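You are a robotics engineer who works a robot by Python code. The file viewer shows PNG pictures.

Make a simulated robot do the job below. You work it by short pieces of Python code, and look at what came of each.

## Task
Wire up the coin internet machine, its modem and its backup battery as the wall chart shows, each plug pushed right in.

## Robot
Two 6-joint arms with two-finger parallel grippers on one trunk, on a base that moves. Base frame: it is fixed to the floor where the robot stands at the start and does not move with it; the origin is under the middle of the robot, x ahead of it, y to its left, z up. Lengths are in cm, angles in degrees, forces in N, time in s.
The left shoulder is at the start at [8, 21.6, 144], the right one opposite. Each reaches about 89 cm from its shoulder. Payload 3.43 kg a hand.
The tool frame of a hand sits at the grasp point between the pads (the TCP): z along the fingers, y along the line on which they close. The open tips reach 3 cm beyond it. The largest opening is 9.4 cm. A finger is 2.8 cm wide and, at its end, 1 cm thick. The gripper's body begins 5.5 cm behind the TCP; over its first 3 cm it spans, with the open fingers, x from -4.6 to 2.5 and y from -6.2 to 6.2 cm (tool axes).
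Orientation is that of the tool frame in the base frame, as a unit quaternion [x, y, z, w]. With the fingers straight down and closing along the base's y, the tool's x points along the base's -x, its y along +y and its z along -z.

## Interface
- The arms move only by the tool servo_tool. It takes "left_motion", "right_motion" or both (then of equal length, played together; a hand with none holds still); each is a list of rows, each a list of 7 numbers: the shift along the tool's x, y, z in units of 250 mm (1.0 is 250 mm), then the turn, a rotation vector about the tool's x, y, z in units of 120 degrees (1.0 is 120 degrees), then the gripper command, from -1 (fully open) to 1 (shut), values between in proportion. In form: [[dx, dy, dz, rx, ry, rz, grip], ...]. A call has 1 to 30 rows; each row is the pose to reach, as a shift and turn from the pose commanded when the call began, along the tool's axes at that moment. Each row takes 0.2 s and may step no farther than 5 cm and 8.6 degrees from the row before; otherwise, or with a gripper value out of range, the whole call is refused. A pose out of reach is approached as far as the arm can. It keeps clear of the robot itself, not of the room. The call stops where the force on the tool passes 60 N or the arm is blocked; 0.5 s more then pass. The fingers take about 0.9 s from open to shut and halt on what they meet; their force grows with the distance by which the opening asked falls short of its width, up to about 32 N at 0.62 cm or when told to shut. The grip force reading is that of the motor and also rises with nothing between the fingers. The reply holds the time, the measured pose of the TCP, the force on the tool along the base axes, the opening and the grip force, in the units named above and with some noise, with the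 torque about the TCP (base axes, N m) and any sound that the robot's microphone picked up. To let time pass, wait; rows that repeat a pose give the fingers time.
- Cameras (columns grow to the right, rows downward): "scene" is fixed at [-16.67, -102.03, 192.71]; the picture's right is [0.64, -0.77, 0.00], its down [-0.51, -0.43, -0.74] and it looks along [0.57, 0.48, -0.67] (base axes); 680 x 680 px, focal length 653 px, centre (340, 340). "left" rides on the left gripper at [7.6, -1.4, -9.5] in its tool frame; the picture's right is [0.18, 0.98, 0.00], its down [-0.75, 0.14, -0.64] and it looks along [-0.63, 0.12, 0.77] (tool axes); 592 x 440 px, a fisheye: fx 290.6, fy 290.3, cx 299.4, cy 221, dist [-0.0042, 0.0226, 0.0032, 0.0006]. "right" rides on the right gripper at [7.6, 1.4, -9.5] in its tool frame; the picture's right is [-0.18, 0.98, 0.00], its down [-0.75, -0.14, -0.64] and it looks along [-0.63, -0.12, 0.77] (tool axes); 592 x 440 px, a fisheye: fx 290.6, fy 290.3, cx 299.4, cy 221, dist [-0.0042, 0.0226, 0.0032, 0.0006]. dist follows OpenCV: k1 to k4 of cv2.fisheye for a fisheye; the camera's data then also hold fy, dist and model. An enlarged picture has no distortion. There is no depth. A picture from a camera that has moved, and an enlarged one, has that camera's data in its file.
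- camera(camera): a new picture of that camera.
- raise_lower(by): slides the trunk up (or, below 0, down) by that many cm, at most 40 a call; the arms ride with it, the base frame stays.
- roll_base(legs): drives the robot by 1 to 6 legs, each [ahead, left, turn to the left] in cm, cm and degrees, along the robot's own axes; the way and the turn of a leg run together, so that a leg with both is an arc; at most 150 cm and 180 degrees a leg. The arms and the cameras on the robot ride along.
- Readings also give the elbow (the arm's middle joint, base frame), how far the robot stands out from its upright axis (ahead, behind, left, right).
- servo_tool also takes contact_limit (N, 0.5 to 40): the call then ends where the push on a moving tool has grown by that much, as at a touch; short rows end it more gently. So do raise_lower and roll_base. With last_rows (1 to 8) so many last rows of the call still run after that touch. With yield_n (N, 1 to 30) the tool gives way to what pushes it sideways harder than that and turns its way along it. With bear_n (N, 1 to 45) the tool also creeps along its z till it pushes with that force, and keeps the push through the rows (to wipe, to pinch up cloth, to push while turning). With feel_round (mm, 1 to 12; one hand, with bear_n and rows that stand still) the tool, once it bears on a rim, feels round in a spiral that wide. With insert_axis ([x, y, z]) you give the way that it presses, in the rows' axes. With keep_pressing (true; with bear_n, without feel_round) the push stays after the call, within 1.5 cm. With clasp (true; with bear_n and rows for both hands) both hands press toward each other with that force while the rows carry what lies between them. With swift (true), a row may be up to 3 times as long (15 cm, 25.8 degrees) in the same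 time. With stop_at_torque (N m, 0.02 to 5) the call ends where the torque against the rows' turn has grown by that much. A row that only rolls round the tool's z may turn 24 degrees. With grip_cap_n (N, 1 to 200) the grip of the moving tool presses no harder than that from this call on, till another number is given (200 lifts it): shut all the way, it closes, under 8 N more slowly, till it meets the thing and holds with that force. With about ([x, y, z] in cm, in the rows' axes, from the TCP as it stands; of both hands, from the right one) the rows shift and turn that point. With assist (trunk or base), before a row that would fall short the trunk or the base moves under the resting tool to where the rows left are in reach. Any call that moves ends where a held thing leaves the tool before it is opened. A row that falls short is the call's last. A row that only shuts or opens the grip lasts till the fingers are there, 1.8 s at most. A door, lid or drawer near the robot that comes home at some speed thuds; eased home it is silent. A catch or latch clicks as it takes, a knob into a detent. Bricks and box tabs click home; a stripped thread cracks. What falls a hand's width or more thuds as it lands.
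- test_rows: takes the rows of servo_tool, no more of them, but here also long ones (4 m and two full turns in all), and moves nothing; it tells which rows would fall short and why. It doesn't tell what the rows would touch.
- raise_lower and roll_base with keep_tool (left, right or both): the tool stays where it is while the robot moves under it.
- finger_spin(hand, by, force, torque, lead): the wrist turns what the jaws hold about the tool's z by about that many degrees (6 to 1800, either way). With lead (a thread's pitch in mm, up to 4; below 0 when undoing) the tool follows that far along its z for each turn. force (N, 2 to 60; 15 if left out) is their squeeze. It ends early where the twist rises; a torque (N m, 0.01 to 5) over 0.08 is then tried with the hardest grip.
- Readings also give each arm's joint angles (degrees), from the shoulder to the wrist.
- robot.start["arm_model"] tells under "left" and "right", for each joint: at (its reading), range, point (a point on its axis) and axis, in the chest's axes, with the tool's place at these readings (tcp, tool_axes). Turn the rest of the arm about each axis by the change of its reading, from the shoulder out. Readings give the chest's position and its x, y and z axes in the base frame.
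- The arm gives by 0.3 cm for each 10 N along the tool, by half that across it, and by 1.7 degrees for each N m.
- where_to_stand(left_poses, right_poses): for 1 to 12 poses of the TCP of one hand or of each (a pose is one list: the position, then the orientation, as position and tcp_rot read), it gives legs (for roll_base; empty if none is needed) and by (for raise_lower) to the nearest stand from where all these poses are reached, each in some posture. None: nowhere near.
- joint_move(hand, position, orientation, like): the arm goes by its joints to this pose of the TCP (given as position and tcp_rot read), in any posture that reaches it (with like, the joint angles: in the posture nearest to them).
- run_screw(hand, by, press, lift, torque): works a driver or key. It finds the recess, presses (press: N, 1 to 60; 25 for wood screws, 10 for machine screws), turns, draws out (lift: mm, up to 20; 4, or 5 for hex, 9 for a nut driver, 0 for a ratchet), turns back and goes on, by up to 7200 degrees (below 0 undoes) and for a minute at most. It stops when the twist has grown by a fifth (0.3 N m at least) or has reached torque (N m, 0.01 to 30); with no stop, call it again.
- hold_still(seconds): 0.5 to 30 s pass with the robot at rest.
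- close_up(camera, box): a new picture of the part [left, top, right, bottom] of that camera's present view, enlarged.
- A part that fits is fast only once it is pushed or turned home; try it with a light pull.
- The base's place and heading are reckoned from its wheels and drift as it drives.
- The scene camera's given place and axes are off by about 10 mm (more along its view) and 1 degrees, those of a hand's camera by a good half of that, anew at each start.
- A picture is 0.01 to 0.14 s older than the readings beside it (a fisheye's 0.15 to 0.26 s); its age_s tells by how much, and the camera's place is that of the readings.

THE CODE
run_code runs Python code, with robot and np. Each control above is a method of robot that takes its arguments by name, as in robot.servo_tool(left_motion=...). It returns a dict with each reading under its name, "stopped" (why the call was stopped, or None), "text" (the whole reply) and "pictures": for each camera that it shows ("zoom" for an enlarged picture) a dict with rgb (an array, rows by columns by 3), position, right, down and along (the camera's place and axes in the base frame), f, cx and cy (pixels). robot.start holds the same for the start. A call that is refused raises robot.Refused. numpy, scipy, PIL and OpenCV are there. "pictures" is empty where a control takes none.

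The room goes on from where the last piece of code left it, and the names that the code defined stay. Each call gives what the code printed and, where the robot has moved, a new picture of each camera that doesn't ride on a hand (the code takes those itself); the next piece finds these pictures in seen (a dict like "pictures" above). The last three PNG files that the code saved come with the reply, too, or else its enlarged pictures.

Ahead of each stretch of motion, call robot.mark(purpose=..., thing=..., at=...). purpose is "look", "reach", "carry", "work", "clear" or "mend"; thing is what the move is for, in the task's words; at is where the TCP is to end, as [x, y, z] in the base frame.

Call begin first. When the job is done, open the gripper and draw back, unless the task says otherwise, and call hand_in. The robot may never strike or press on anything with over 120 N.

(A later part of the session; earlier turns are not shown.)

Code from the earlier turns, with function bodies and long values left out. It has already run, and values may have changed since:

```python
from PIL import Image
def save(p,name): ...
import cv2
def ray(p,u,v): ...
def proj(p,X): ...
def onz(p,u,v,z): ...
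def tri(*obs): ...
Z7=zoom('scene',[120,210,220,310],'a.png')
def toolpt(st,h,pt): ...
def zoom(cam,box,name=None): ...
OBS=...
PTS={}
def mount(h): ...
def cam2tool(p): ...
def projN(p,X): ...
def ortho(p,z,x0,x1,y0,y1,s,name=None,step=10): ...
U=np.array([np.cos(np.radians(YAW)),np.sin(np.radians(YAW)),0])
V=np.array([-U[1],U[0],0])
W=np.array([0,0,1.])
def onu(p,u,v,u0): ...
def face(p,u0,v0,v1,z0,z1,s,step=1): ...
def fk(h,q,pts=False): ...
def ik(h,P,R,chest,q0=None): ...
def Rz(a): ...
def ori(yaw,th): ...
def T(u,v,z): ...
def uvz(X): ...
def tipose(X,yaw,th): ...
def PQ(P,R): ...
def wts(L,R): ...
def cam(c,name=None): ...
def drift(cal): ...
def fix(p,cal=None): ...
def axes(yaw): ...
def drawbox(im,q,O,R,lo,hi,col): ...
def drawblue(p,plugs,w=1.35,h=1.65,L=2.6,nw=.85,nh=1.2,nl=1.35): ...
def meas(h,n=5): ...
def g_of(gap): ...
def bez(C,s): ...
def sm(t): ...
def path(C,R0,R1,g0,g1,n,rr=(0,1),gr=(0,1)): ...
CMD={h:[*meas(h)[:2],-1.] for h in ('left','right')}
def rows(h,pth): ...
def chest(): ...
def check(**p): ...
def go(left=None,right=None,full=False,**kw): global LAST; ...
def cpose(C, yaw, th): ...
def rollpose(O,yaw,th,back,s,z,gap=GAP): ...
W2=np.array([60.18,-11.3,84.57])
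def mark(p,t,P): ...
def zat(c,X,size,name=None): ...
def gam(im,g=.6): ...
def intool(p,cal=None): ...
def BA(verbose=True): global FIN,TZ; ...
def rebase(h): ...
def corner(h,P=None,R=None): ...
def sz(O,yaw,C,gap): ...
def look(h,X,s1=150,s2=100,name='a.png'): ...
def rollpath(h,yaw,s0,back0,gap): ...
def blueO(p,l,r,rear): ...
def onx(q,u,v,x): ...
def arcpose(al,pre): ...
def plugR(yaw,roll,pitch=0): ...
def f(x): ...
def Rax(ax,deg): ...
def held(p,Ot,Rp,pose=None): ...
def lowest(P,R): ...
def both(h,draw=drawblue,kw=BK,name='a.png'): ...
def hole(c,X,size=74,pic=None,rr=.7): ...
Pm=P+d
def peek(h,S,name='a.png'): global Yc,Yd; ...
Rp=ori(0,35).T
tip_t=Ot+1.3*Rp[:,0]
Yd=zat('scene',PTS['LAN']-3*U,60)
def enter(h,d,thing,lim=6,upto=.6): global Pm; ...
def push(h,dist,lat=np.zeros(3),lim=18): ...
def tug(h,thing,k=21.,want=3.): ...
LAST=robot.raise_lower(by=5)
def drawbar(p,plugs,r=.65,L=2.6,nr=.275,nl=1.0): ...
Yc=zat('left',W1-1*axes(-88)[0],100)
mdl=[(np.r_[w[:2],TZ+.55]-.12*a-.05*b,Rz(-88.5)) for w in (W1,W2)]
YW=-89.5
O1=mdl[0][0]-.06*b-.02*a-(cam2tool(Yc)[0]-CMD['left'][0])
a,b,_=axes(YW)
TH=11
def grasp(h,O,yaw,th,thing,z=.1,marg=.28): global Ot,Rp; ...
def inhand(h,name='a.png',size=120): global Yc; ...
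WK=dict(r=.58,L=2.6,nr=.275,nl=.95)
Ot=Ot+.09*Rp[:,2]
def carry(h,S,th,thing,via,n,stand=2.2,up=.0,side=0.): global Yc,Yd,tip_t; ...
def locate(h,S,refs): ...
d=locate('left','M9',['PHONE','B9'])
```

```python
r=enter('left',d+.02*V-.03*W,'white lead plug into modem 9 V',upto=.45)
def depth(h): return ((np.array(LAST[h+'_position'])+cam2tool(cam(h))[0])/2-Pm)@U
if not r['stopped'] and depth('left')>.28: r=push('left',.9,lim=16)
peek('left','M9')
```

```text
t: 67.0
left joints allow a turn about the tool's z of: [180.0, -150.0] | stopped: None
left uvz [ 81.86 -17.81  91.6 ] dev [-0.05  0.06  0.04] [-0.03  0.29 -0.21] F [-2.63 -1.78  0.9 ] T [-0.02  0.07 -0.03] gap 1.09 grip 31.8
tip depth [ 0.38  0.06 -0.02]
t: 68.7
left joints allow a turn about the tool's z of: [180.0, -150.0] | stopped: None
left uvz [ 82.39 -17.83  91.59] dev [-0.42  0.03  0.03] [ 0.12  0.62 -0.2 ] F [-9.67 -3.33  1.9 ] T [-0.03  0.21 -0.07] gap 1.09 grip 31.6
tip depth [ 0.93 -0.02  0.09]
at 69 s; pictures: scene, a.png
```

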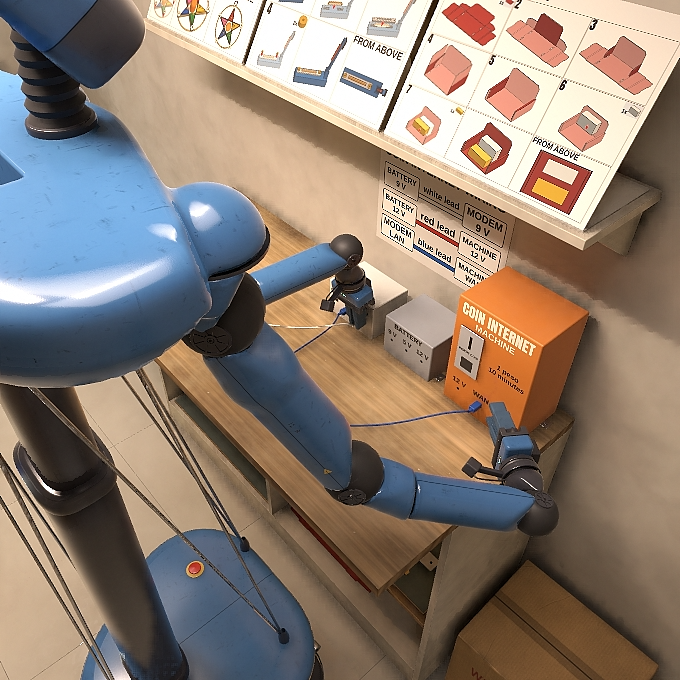

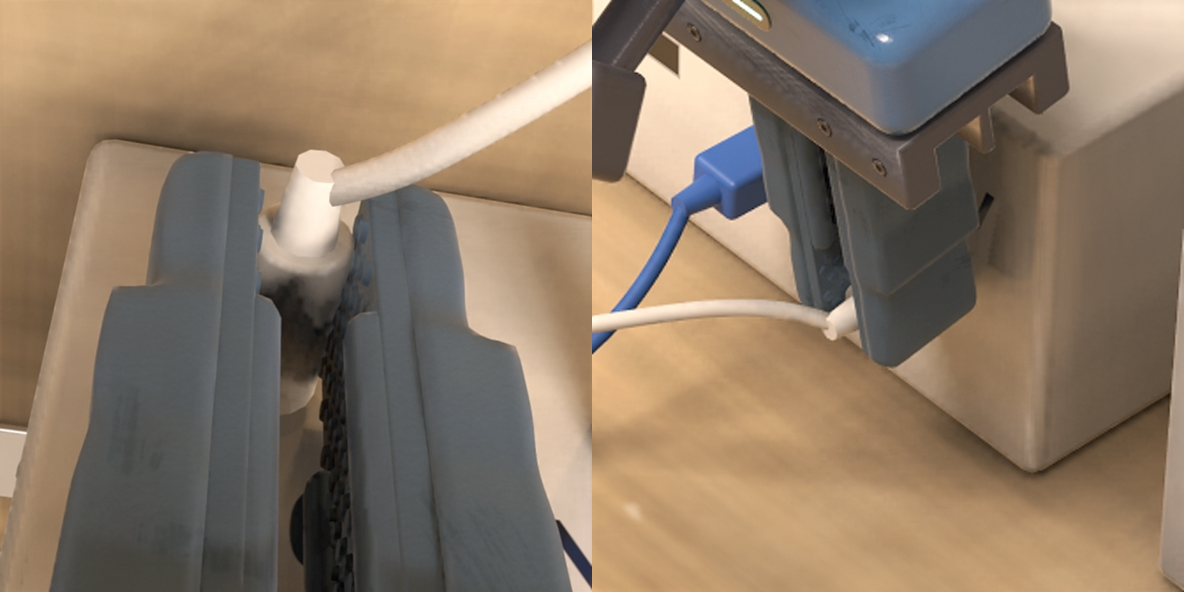

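```python
d0=depth('left');r=push('left',.45,lat=-.07*V+.04*W,lim=14);print(d0,depth('left'));peek('left','M9')
```

```text
t: 69.6
left joints allow a turn about the tool's z of: [180.0, -150.0]
heard: snap | stopped: None
left uvz [ 82.57 -17.96  91.54] dev [-0.69 -0.03 -0.06] [ 0.13  0.85 -0.09] F [-15.05  -1.03   5.1 ] T [ 0.    0.22 -0.02] gap 1.09 grip 31.8
tip depth [ 1.11 -0.09 -0.04]
0.9306626573806092 1.1109518249247357
at 70 s; pictures: scene, a.png
```

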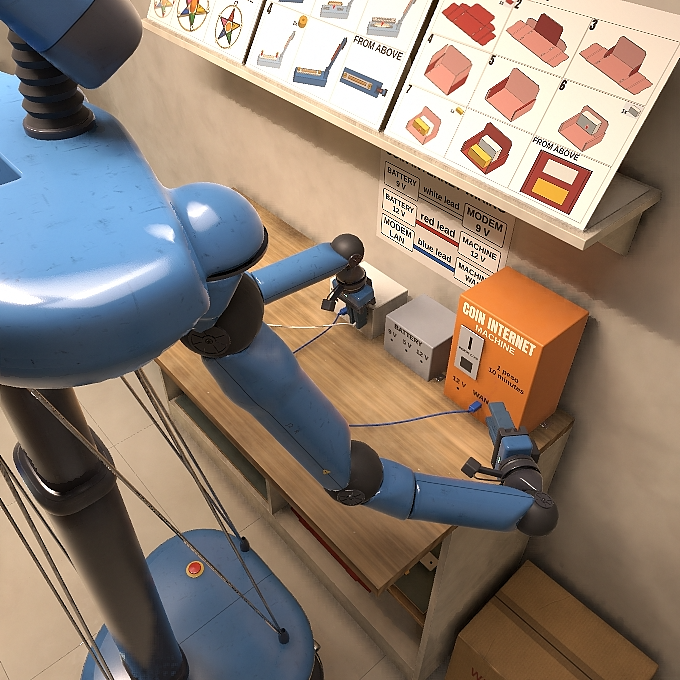

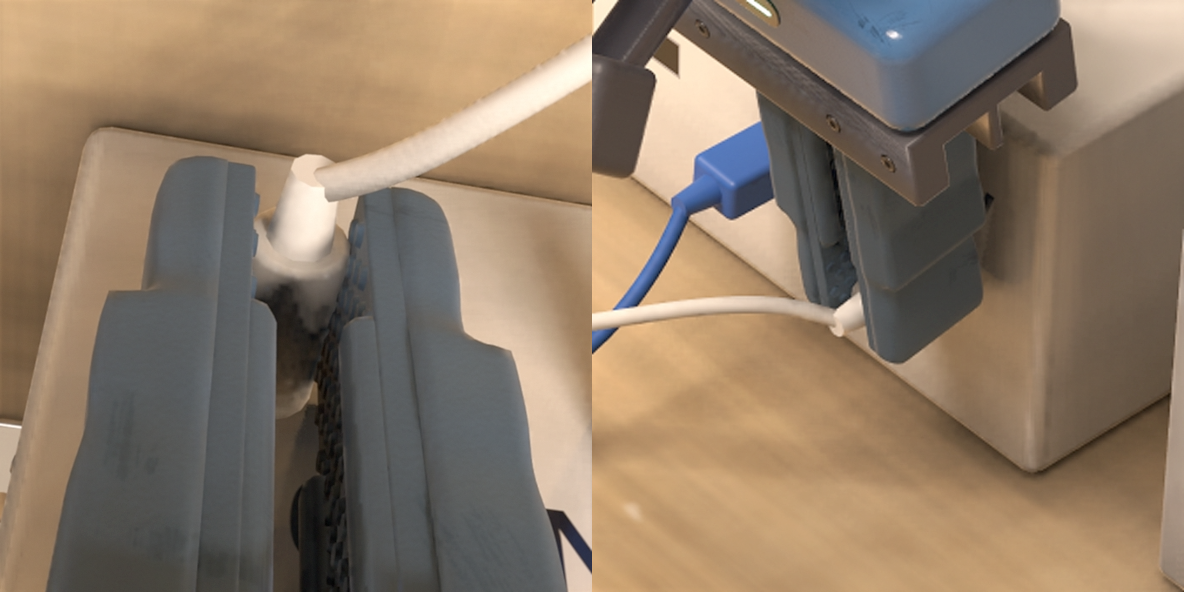

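```python
def tug(h,thing,k=21.,want=2.5):
    P,R,g=CMD[h];F=uvz(np.array(LAST[h+'_ft_force']));x=(-F[0]+want)/k
    d0=(np.array(LAST[h+'_position'])+cam2tool(cam(h))[0])/2;lat=F[1]*V/60+(F[2]+.2*F[0])*W/60
    mark('work',thing+', light pull',P-x*U);r=go(**{h:[(P+lat*min(1,2*f)-f*x*U,R,1.) for f in (.4,.8,1)]})
    F=uvz(np.array(r[h+'_ft_force']));mv=((np.array(r[h+'_position'])+cam2tool(cam(h))[0])/2-d0)@U;print('pull',F[0],'moved',mv);return F[0],mv
F,mv=tug('left','white lead plug')
if F>1 and mv>-.25:
    P,R,g=CMD['left'];P=P+F/21*U;go_=g_of(2.8)
    Ph,Rh=cpose(np.r_[W2[:2],TZ+4.5]-2.8*axes(-88)[0]+1*U,-80,18)
    pl=[(P,R,1.),(P,R,go_)]+path([P,P+6*W-1*U,Ph+5*U+5*W-4*V,Ph],R,Rh,go_,go_,19,rr=(.2,1))
    check(left=pl);assert 'every row' in robot.test_rows(left_motion=rows('left',pl))['text']
    mark('reach','white lead, second plug',Ph);go(left=pl);rebase('left')
    PL4=cam('left','a.png');zat('scene',PTS['M9']-2*U,56,'b.png');ortho(PL4,TZ+.6,50,72,-20,2,28,'c.png',2)
```

```text
t: 70.5
left joints allow a turn about the tool's z of: [180.0, -150.0] | stopped: None
left uvz [ 82.53 -17.96  91.51] dev [ 0.11 -0.01 -0.12] [-0.07  0.05  0.01] F [ 1.17 -2.03  0.6 ] T [-0.07  0.04 -0.08] gap 1.09 grip 31.8
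pull 1.1698721932770133 moved -0.0594483941246795
left qmin [ -14.   -3.   74.   -2. -107.  -89.] qmax [ 24.  25. 113.  19. -88.  14.] err 0.0 step 2.4 6.9
every row is in reach
t: 75.6
left joints allow a turn about the tool's z of: [80.0, -260.0] | stopped: None
left uvz [61.77  1.65 91.86] dev [ 0.   -0.07  0.09] [ 0.23 -0.36  0.08] F [-0.97 -0.27  0.1 ] T [ 0.01 -0.02  0.03] gap 2.82 grip 0.2
at 76 s; pictures: scene, a.png, b.png, c.png
```

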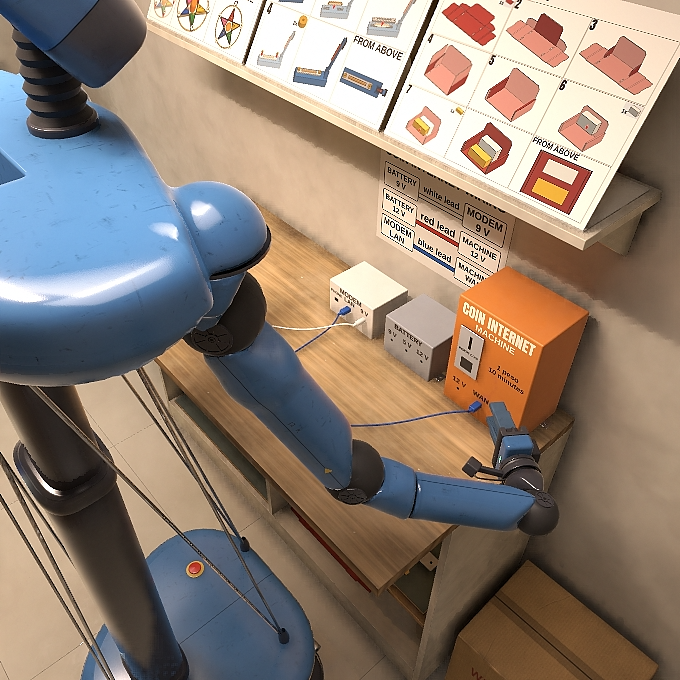

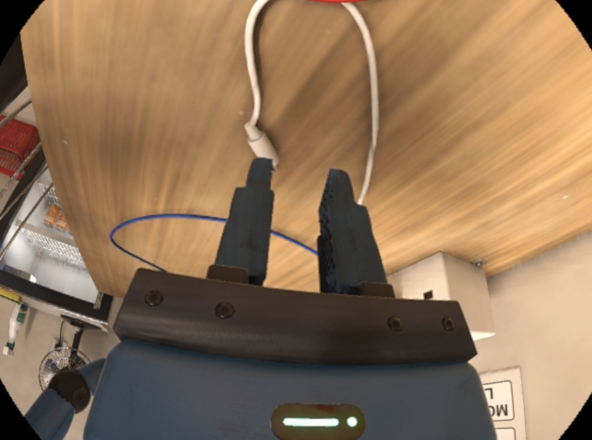

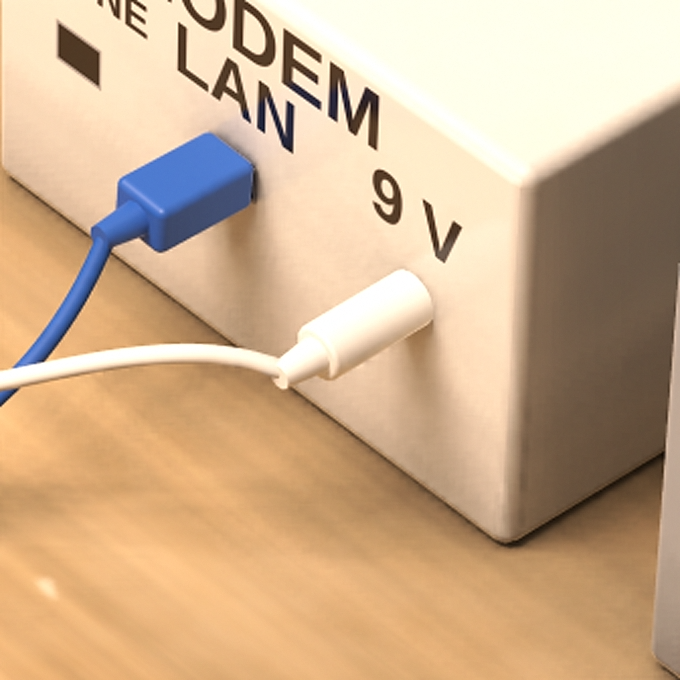

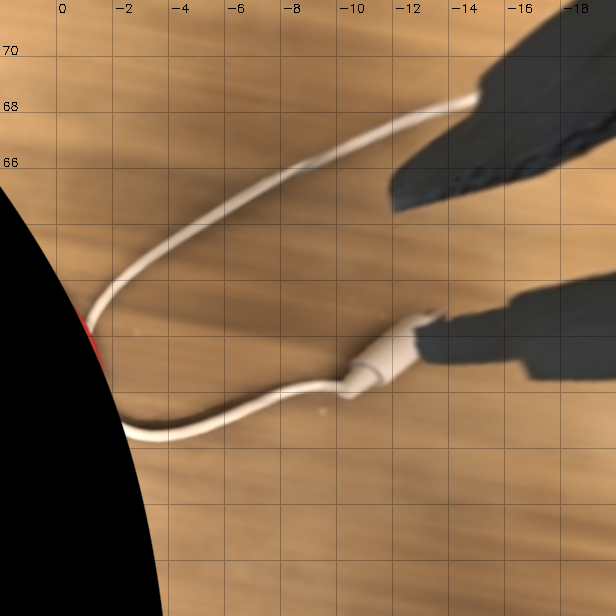

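```python
Ye=zoom('left',[235,0,395,160],'a.png');cam('right','b.png');zoom('scene',[120,190,340,410],'c.png')
print(uvz(PL4['position']),[uvz(onz(fix(PL4),u,v,TZ+.3)) for u,v in ((310,0),(330,2),(358,0))])
```

```text
[56.85 10.98 98.57] [array([58.19,  8.48, 84.3 ]), array([59.03,  8.9 , 84.3 ]), array([60.05,  9.74, 84.3 ])]
at 76 s; pictures: a.png, b.png, c.png
```

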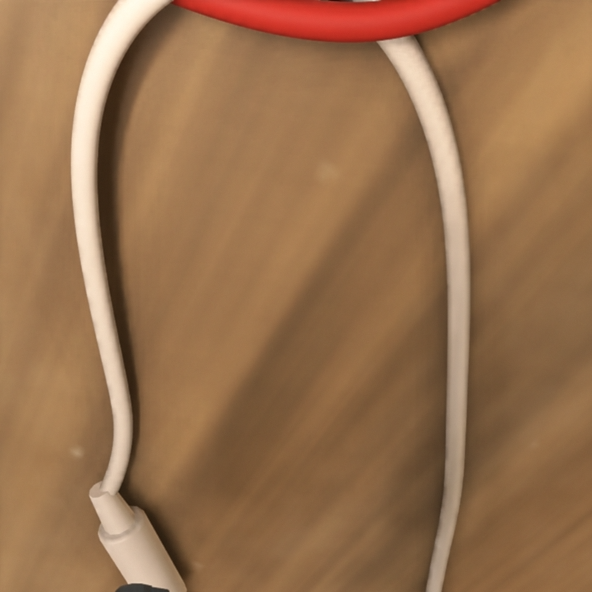

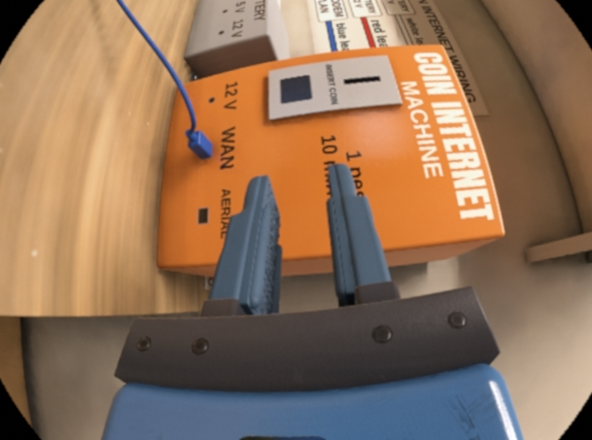

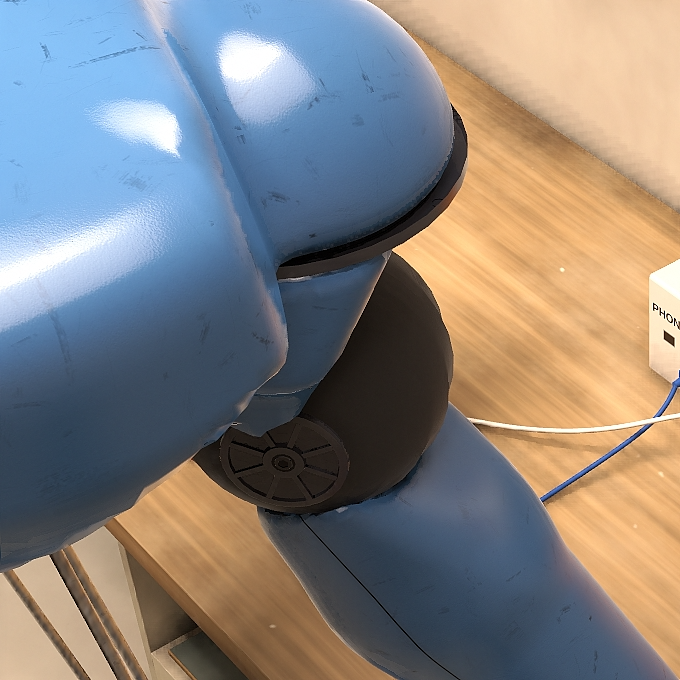

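```python
Yc=zat('left',[59.4,-12,84.6],74);O2=np.array([60.25,-13.05,TZ+.58]);Y2_=-50
Image.fromarray(gam(np.hstack([drawbar(Yc,[(O2,Rz(Y2_))],**WK),Yc['rgb']]),.85)).save('a.png')
Image.fromarray(cv2.resize(Z7['rgb'][530:680,360:510],(600,600),interpolation=cv2.INTER_CUBIC)).save('b.png')
```

```text
at 76 s; pictures: a.png, b.png
```

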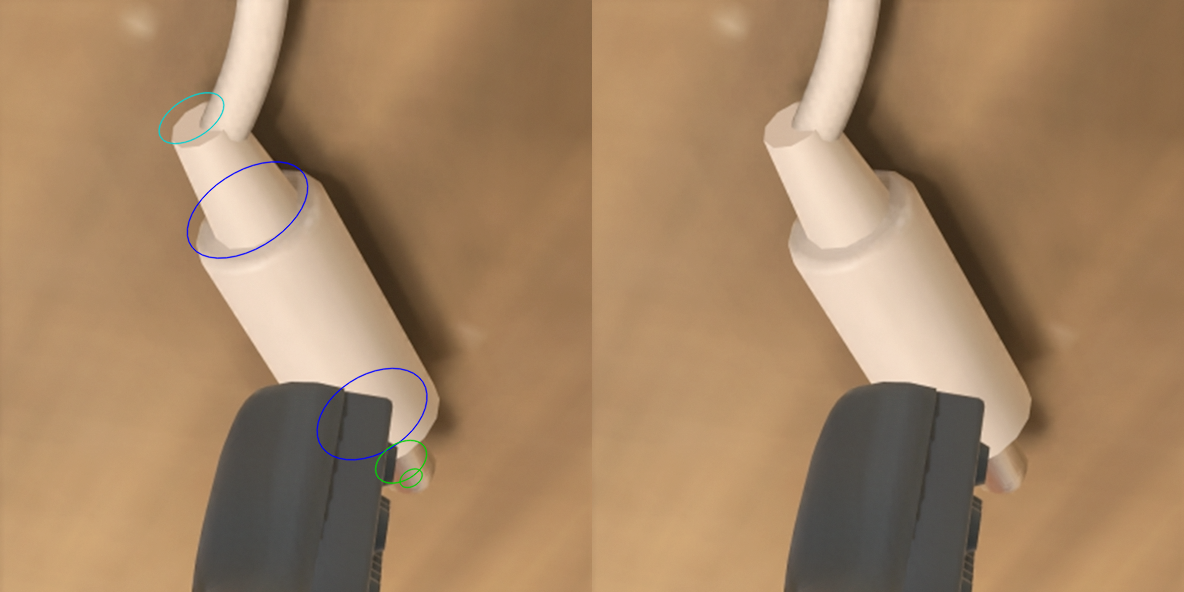

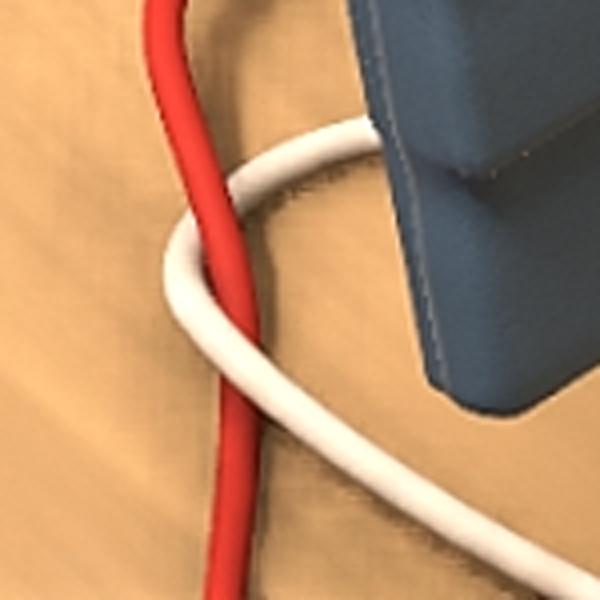

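```python
a,b,_=axes(Y2_);O2=O2+.11*a+.05*b-(cam2tool(Yc)[0]-CMD['left'][0])
def grasp(h,O,yaw,th,thing,z=.1,marg=.3,n=5,lift=1.2):
    global Ot,Rp
    a,b,_=axes(yaw);Pg,Rg=cpose(np.r_[O[:2],TZ+z]-(2.72*np.cos(np.radians(th))+marg)*a,yaw,th)
    P0,R0,g=CMD[h];pl=path([P0,Pg+[0,0,lift],Pg+[0,0,lift*.7],Pg],R0,Rg,g,g_of(2.4),n,rr=(0,.75),gr=(.5,1))+[(Pg,Rg,1.)]
    assert 'every row' in robot.test_rows(**{h+'_motion':rows(h,pl)})['text']
    mark('reach',thing,Pg);go(**{h:pl});rebase(h)
    P,R=CMD[h][:2];Ot=R.T@(np.r_[O[:2],TZ+.6]-P);Ot[1]=0;Rp=ori(0,th).T;print(Ot)
grasp('left',O2,Y2_,TH,'white lead, second plug',n=9,lift=3.8)
inhand('left');cam('left','b.png');
```

```text
t: 78.2
left joints allow a turn about the tool's z of: [110.0, -220.0] | stopped: None
left uvz [60.09 -1.25 87.1 ] dev [ 0.03 -0.1  -0.2 ] [ 0.25  0.37 -0.16] F [0.14 0.33 0.9 ] T [-0.01 -0.02  0.02] gap 1.11 grip 32.2
[-1.71  0.    2.9 ]
at 78 s; pictures: scene, a.png, b.png
```

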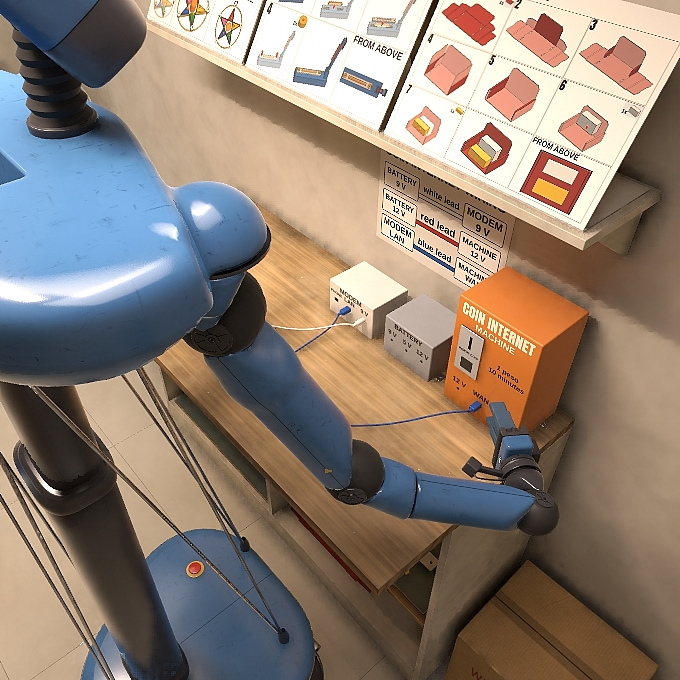

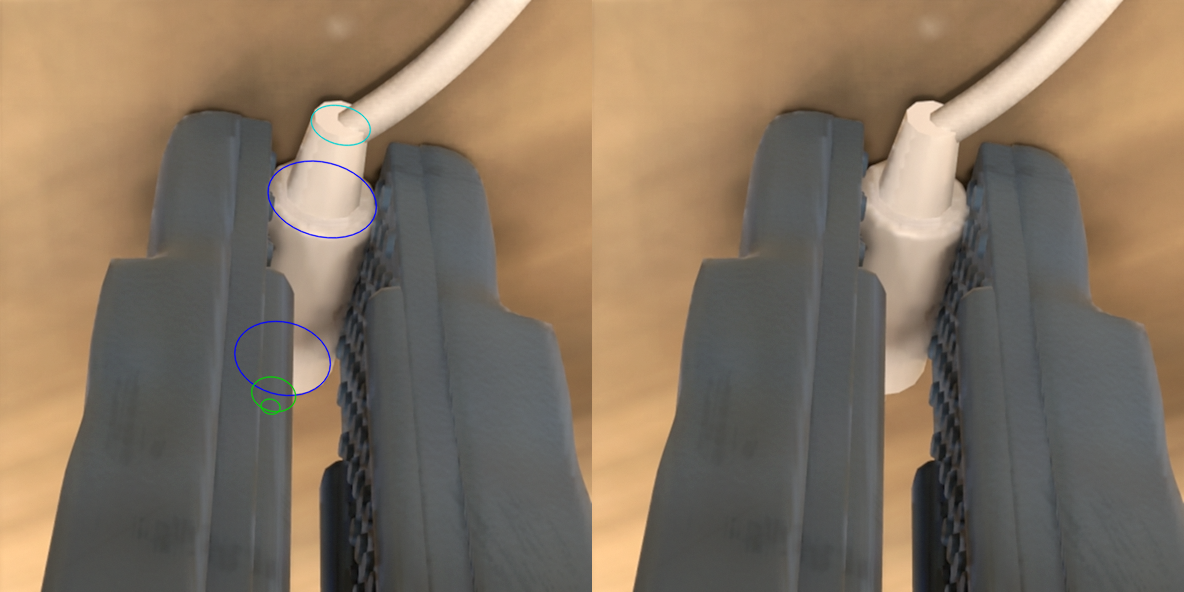

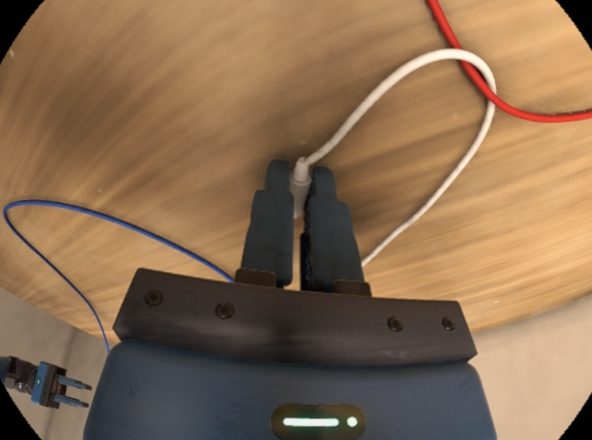

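```python
Ot=Ot-.03*Rp[:,2]
carry('left','B9',TH,'white lead plug to battery 9 V',lambda P,Pw:[P+8*W+1*U-2*V,Pw-10*U+4*W],18)
d=locate('left','B9',['B5','B12'])
```

```text
[[ 59.5  59.6  60.   60.5  61.3  62.2  63.4  64.6  66.1  67.6  69.3  71.
   72.8  74.6  76.2  77.6  78.4  78.7]
 [ -0.8  -1.2  -2.   -3.5  -5.4  -7.6 -10.2 -12.8 -15.5 -18.2 -20.7 -22.9
  -24.7 -26.1 -27.  -27.4 -27.5 -27.5]
 [ 84.3  85.1  86.2  87.4  88.4  89.3  89.9  90.4  90.7  90.8  90.7  90.5
   90.2  89.7  89.2  88.7  88.4  88.3]]
left qmin [ -26.  -11.   72.   -5. -101.  -53.] qmax [ 14.  26. 116.   9. -88.  25.] err 0.0 step 3.0 3.8
every row is in reach
t: 82.3
left joints allow a turn about the tool's z of: [190.0, -140.0] | stopped: None
left uvz [ 79.44 -27.4   91.77] dev [-0.05  0.07  0.28] [-0.28 -0.16 -0.4 ] F [-0.04  0.81  1.1 ] T [-0.02  0.04 -0.02] gap 1.11 grip 31.7
hole px [295.3 288.7] pred [310.4 289. ] size [78 60] -> uvz [ 84.82 -32.39  88.96] was [ 84.86 -32.27  88.92]
hole px [304.1 295. ] pred [318.1 294.5] size [71 49] -> uvz [ 84.82 -37.22  88.96] was [ 84.82 -37.09  88.93]
shift [-0.02 -0.12  0.03] tip to socket [ 2.28 -0.19 -0.32] by readings [ 2.27 -0.05 -0.32]
at 82 s; pictures: scene, a.png, b.png
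```

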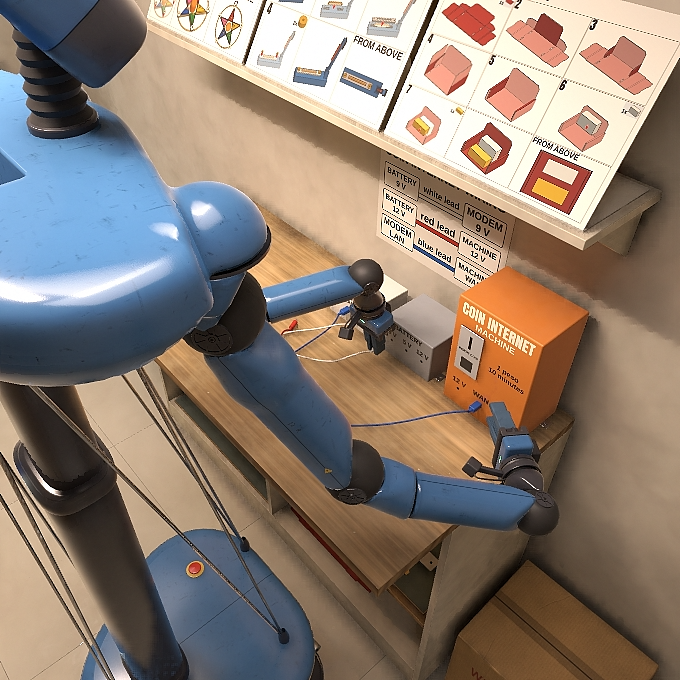

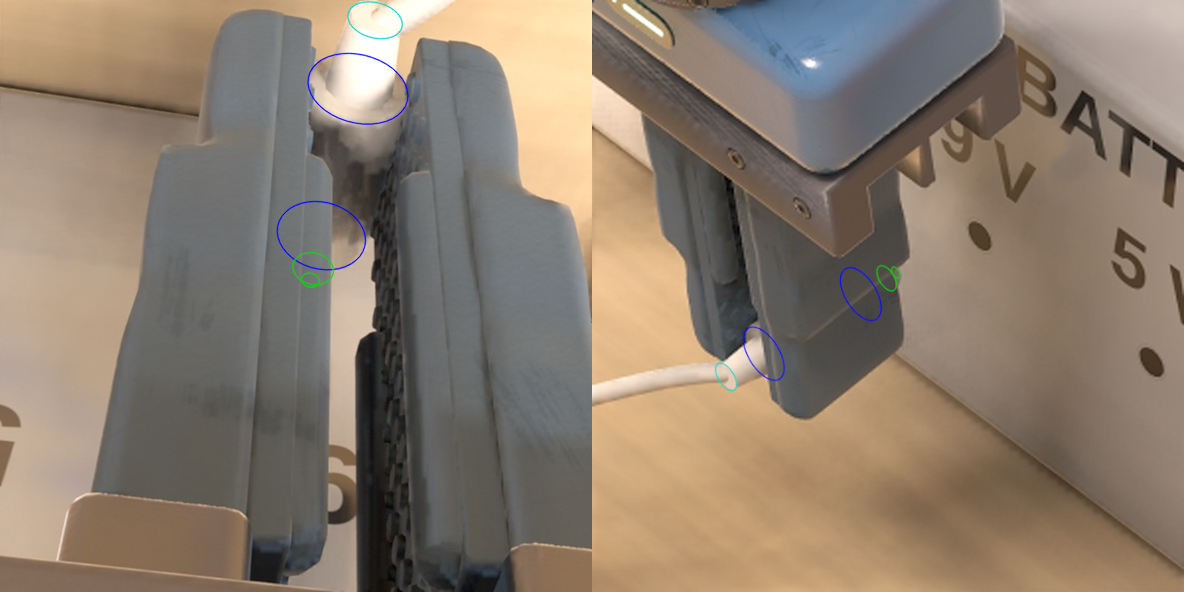

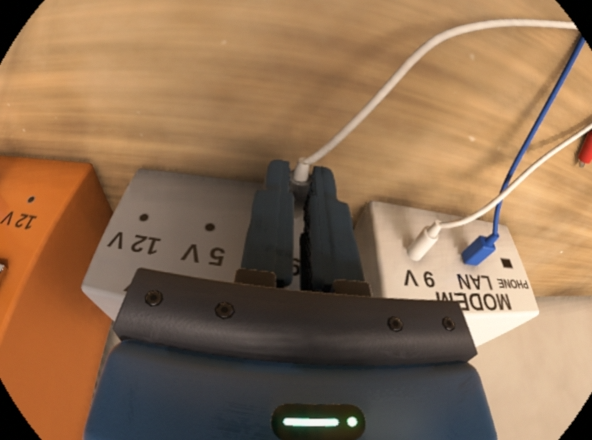

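```python
r=enter('left',d,'white lead plug into battery 9 V',upto=.45)
def relief(h):
    F=uvz(np.array(LAST[h+'_ft_force']));return np.clip(F[1]/45,-.1,.1)*V+np.clip(F[2]/45,-.1,.1)*W
if not r['stopped'] and depth('left')>.28: r=push('left',1.35,lat=relief('left'),lim=20)
peek('left','B9')
```

```text
t: 84.5
left joints allow a turn about the tool's z of: [190.0, -140.0] | stopped: None
left uvz [ 82.02 -27.57  91.61] dev [-0.12  0.02  0.13] [ 0.27  0.41 -0.09] F [-5.2   0.71  0.8 ] T [ 0.01  0.13 -0.01] gap 1.11 grip 31.8
tip depth [0.44 0.04 0.04]
t: 86.5
left joints allow a turn about the tool's z of: [190.0, -140.0]
heard: snap | stopped: None
left uvz [ 82.62 -27.61  91.52] dev [-0.87 -0.04  0.02] [0.28 0.87 0.25] F [-17.85   1.62   3.6 ] T [0.06 0.38 0.08] gap 1.11 grip 31.7
tip depth [0.96 0.06 0.1 ]
at 87 s; pictures: scene, a.png
```

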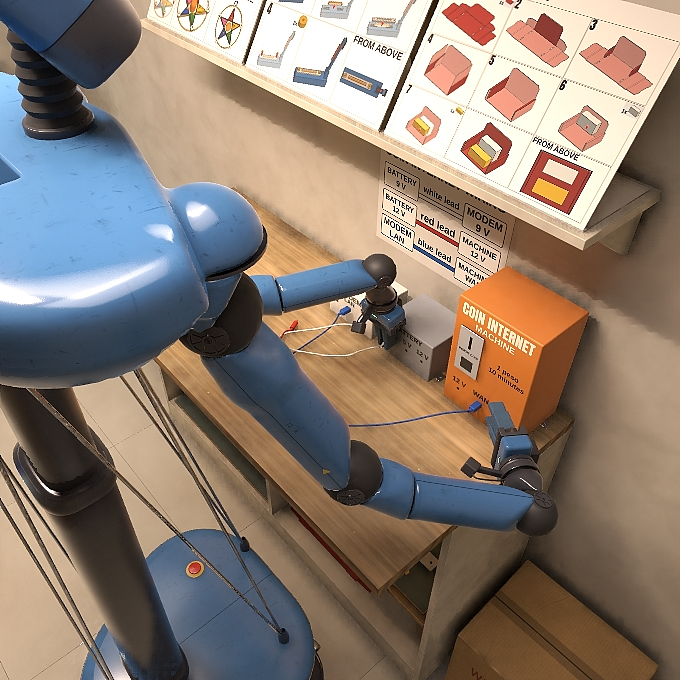

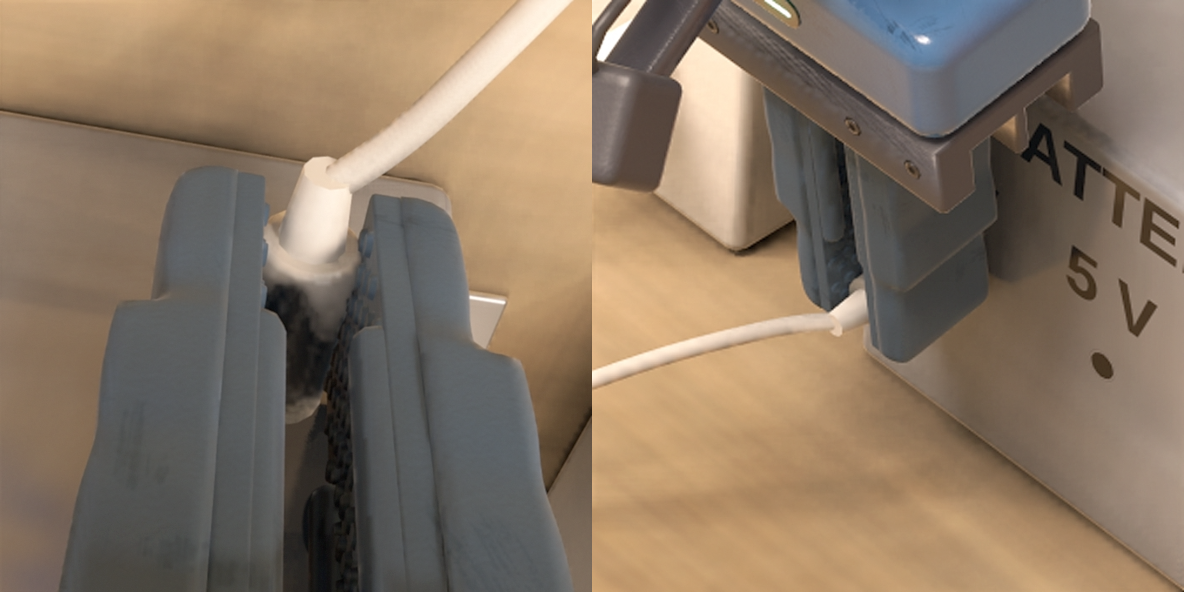

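```python
F,mv=tug('left','white lead plug',want=3.5)
Ye=zoom('scene',[255,285,355,385],'a.png');ortho(Ye,TZ+.5,55,82,-38,-5,22,'b.png',2);PL5=cam('left','c.png')
```

```text
t: 87.4
left joints allow a turn about the tool's z of: [190.0, -140.0] | stopped: None
left uvz [ 82.57 -27.61  91.48] dev [ 0.1  -0.07 -0.02] [ 0.04 -0.26  0.46] F [-0.98  2.67  0.7 ] T [0.07 0.08 0.02] gap 1.11 grip 32.1
pull -0.9786187739735089 moved -0.026838688804172544
at 87 s; pictures: scene, a.png, b.png, c.png
```

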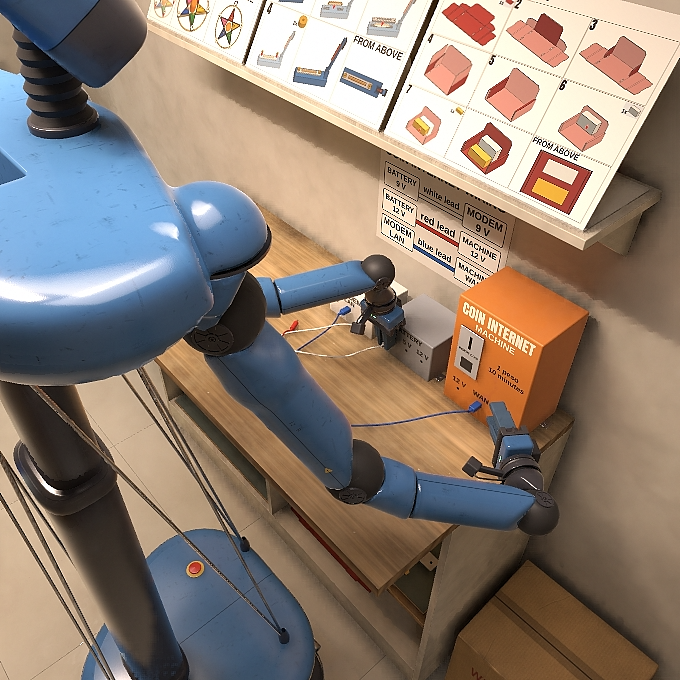

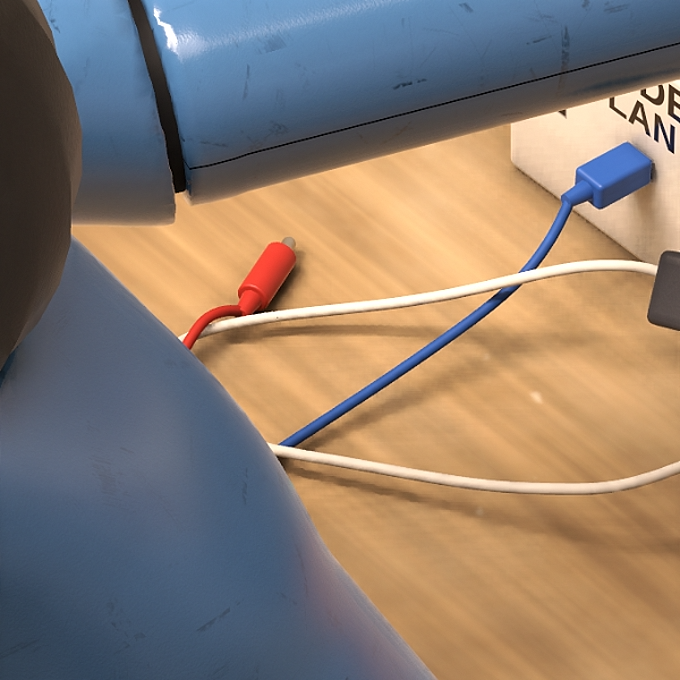

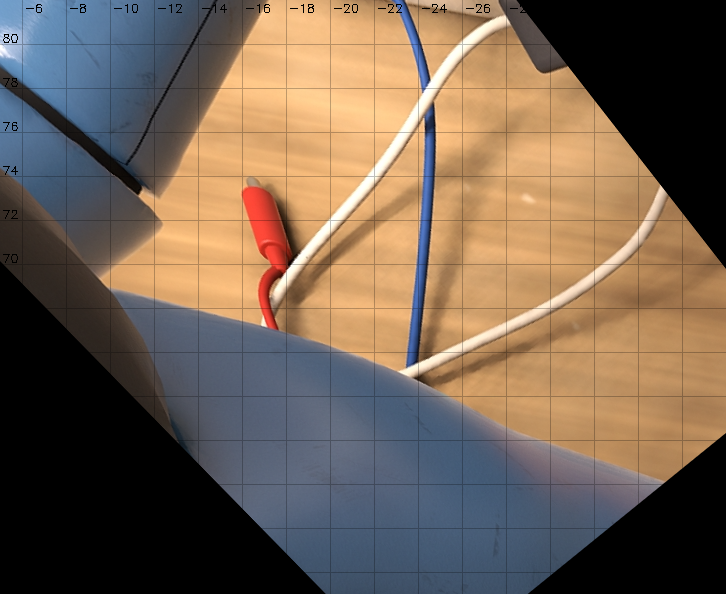

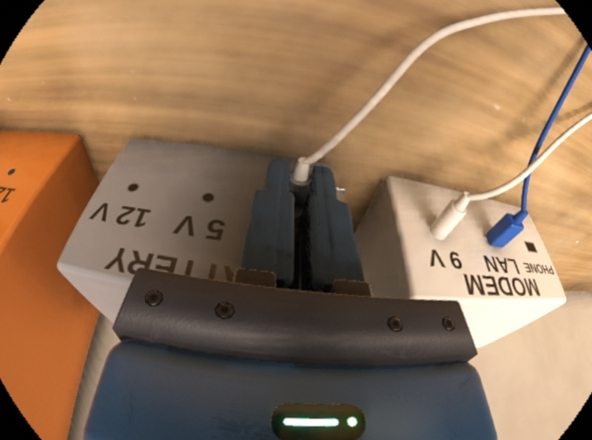

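```python
P,R,g=CMD['left'];r=go(left=[(P-.2*U+.04*V,R,1.)]);F=uvz(np.array(r['left_ft_force']))[0];print(F,depth('left'))
if F>1 and depth('left')>.85:
    P,R,g=CMD['left'];P=P+F/21*U;go_=g_of(2.8)
    Ph,Rh=cpose(T(67,-6,TZ+9),22,11)
    pl=[(P,R,1.),(P,R,go_)]+path([P,P+7*W-1*U,Ph+3*U+2*W-6*V,Ph],R,Rh,go_,go_,15,rr=(.2,1))
    check(left=pl);assert 'every row' in robot.test_rows(left_motion=rows('left',pl))['text']
    mark('reach','red lead plug',Ph);go(left=pl);rebase('left')
    PL6=cam('left','a.png');zat('scene',PTS['B9']-2*U,56,'b.png');ortho(PL6,TZ+.5,40,85,-35,25,14,'c.png',5)
```

```text
t: 87.6
left joints allow a turn about the tool's z of: [190.0, -140.0] | stopped: None
left uvz [ 82.62 -27.62  91.52] dev [ 0.35 -0.12  0.02] [-0.19 -0.35  0.44] F [ 2.94  1.74 -0.9 ] T [ 0.04 -0.05  0.  ] gap 1.11 grip 31.8
2.9430069964387493 0.9109827411149264
left qmin [ -24.    2.   64.   -7. -107.   22.] qmax [ -3.  30. 114.  -4. -85.  33.] err 0.0 step 2.9 4.0
every row is in reach
t: 92.2
left joints allow a turn about the tool's z of: [200.0, -140.0] | stopped: None
left uvz [67.66 -5.64 96.26] dev [ 0.02 -0.04  0.06] [-0.26 -0.04 -0.01] F [0.69 0.12 0.5 ] T [-0.    0.02  0.01] gap 2.82 grip 0.0
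at 92 s; pictures: scene, a.png, b.png, c.png
```

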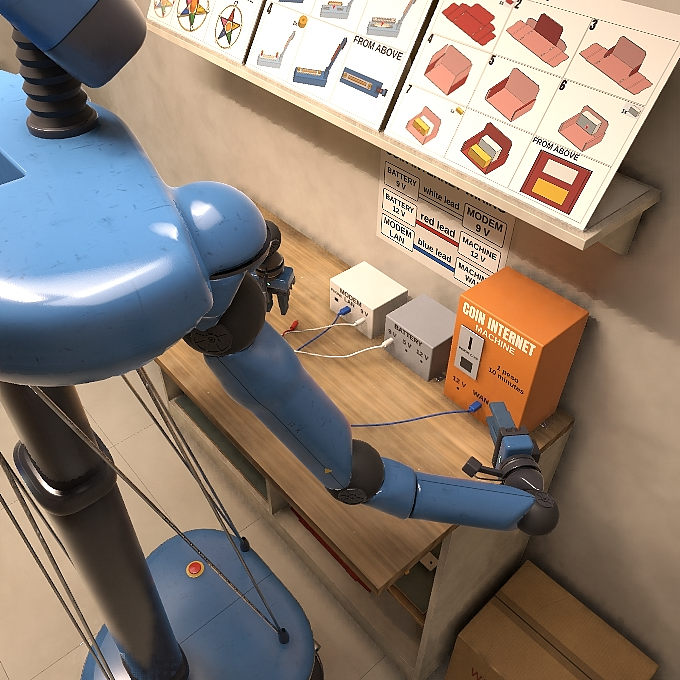

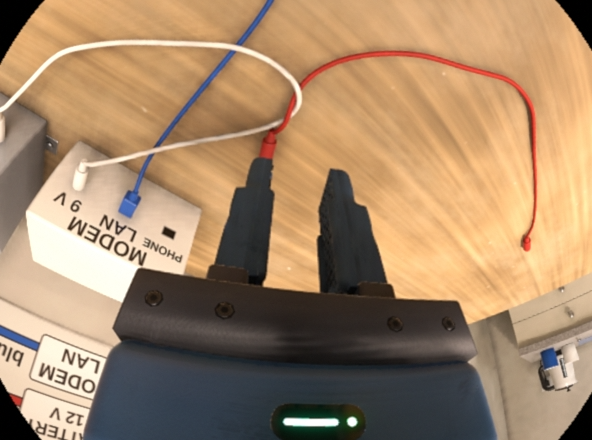

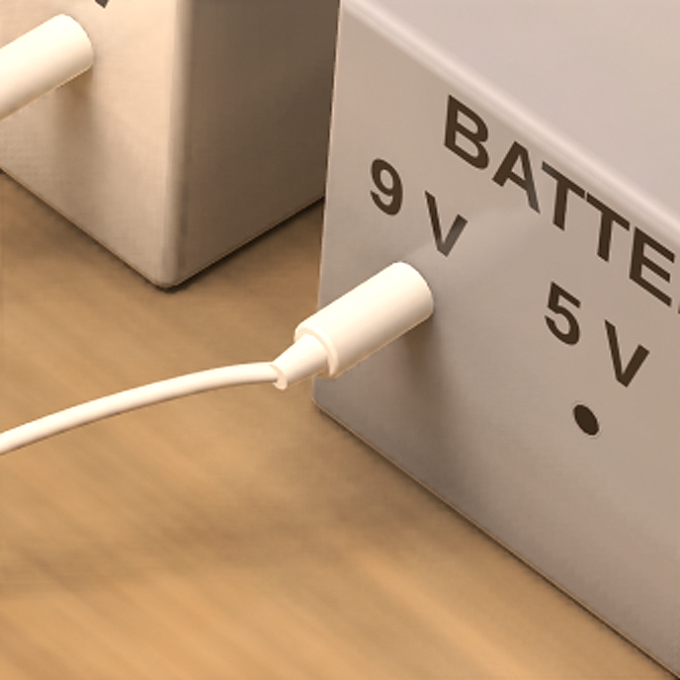

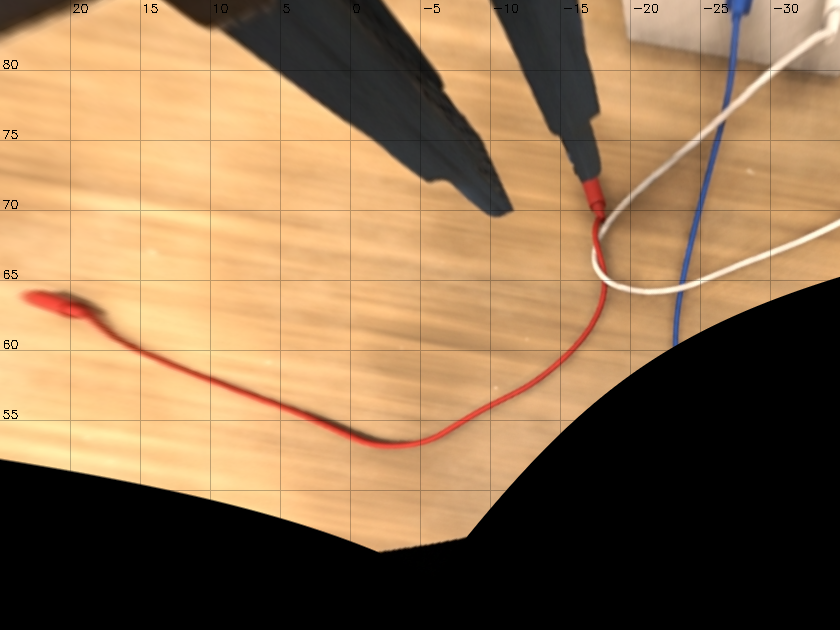

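```python
Yc=zat('left',[71,-17.5,84.6],74);Yd=zat('scene',[71,-17.5,84.6],45)
O3=np.array([73.15,-16.62,TZ+.58]);Y3_=19
Image.fromarray(np.hstack([drawbar(Yc,[(O3,Rz(Y3_))],**WK),cv2.resize(drawbar(Yd,[(O3,Rz(Y3_))],**WK),(592,592))])).save('a.png')
```

```text
at 92 s; pictures: a.png
```

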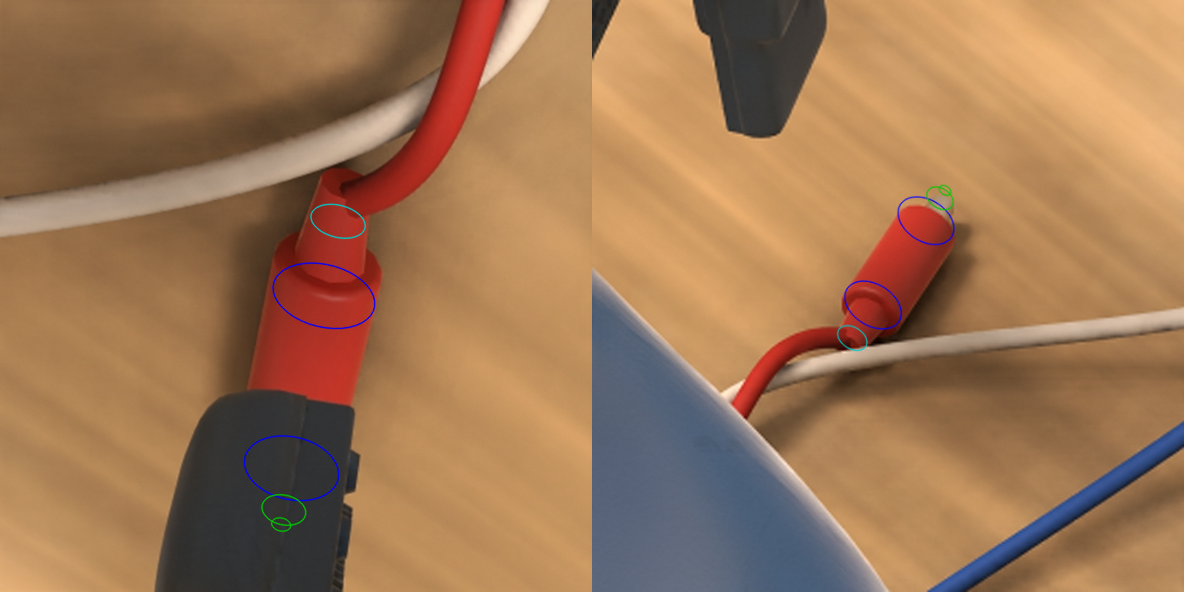

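```python
a,b,_=axes(20);O3b=O3-.33*a+.03*b
k2=680/592;line=[((x-592)*k2,np.interp(x,[780,860,960,1060,1184],[378,355,342,333,318])*k2) for x in np.arange(780,1184,3)]
cl=[]
for u,v in ((400,112),(300,155),(200,186),(100,207),(10,217)):
    X,e=min([tri((fix(Yc),u,v),(fix(Yd),*p)) for p in line],key=lambda t:t[1][0]);d_=X-O3b;cl.append([d_@a,d_@b,X[2]-TZ])
cl=np.array(cl);print(cl)
amax=np.interp(2.3,-cl[:,1],cl[:,0]);print(amax)
if amax<-3.2:
    grasp('left',O3b,20,TH,'red lead plug',n=9,lift=4.5)
    inhand('left');cam('left','b.png')
```

```text
[[-4.97  0.47  0.98]
 [-4.38 -0.45  1.17]
 [-3.72 -1.45  1.13]
 [-3.31 -2.45  1.26]
 [-3.11 -3.34  1.46]]
-3.3702570065149398
t: 94.7
left joints allow a turn about the tool's z of: [200.0, -140.0] | stopped: None
left uvz [72.61 -4.99 87.2 ] dev [-0.09 -0.07 -0.1 ] [0.32 0.33 0.18] F [ 0.13 -0.18  0.2 ] T [ 0.01  0.   -0.07] gap 1.09 grip 31.7
[-1.75  0.    2.98]
at 95 s; pictures: scene, a.png, b.png
```

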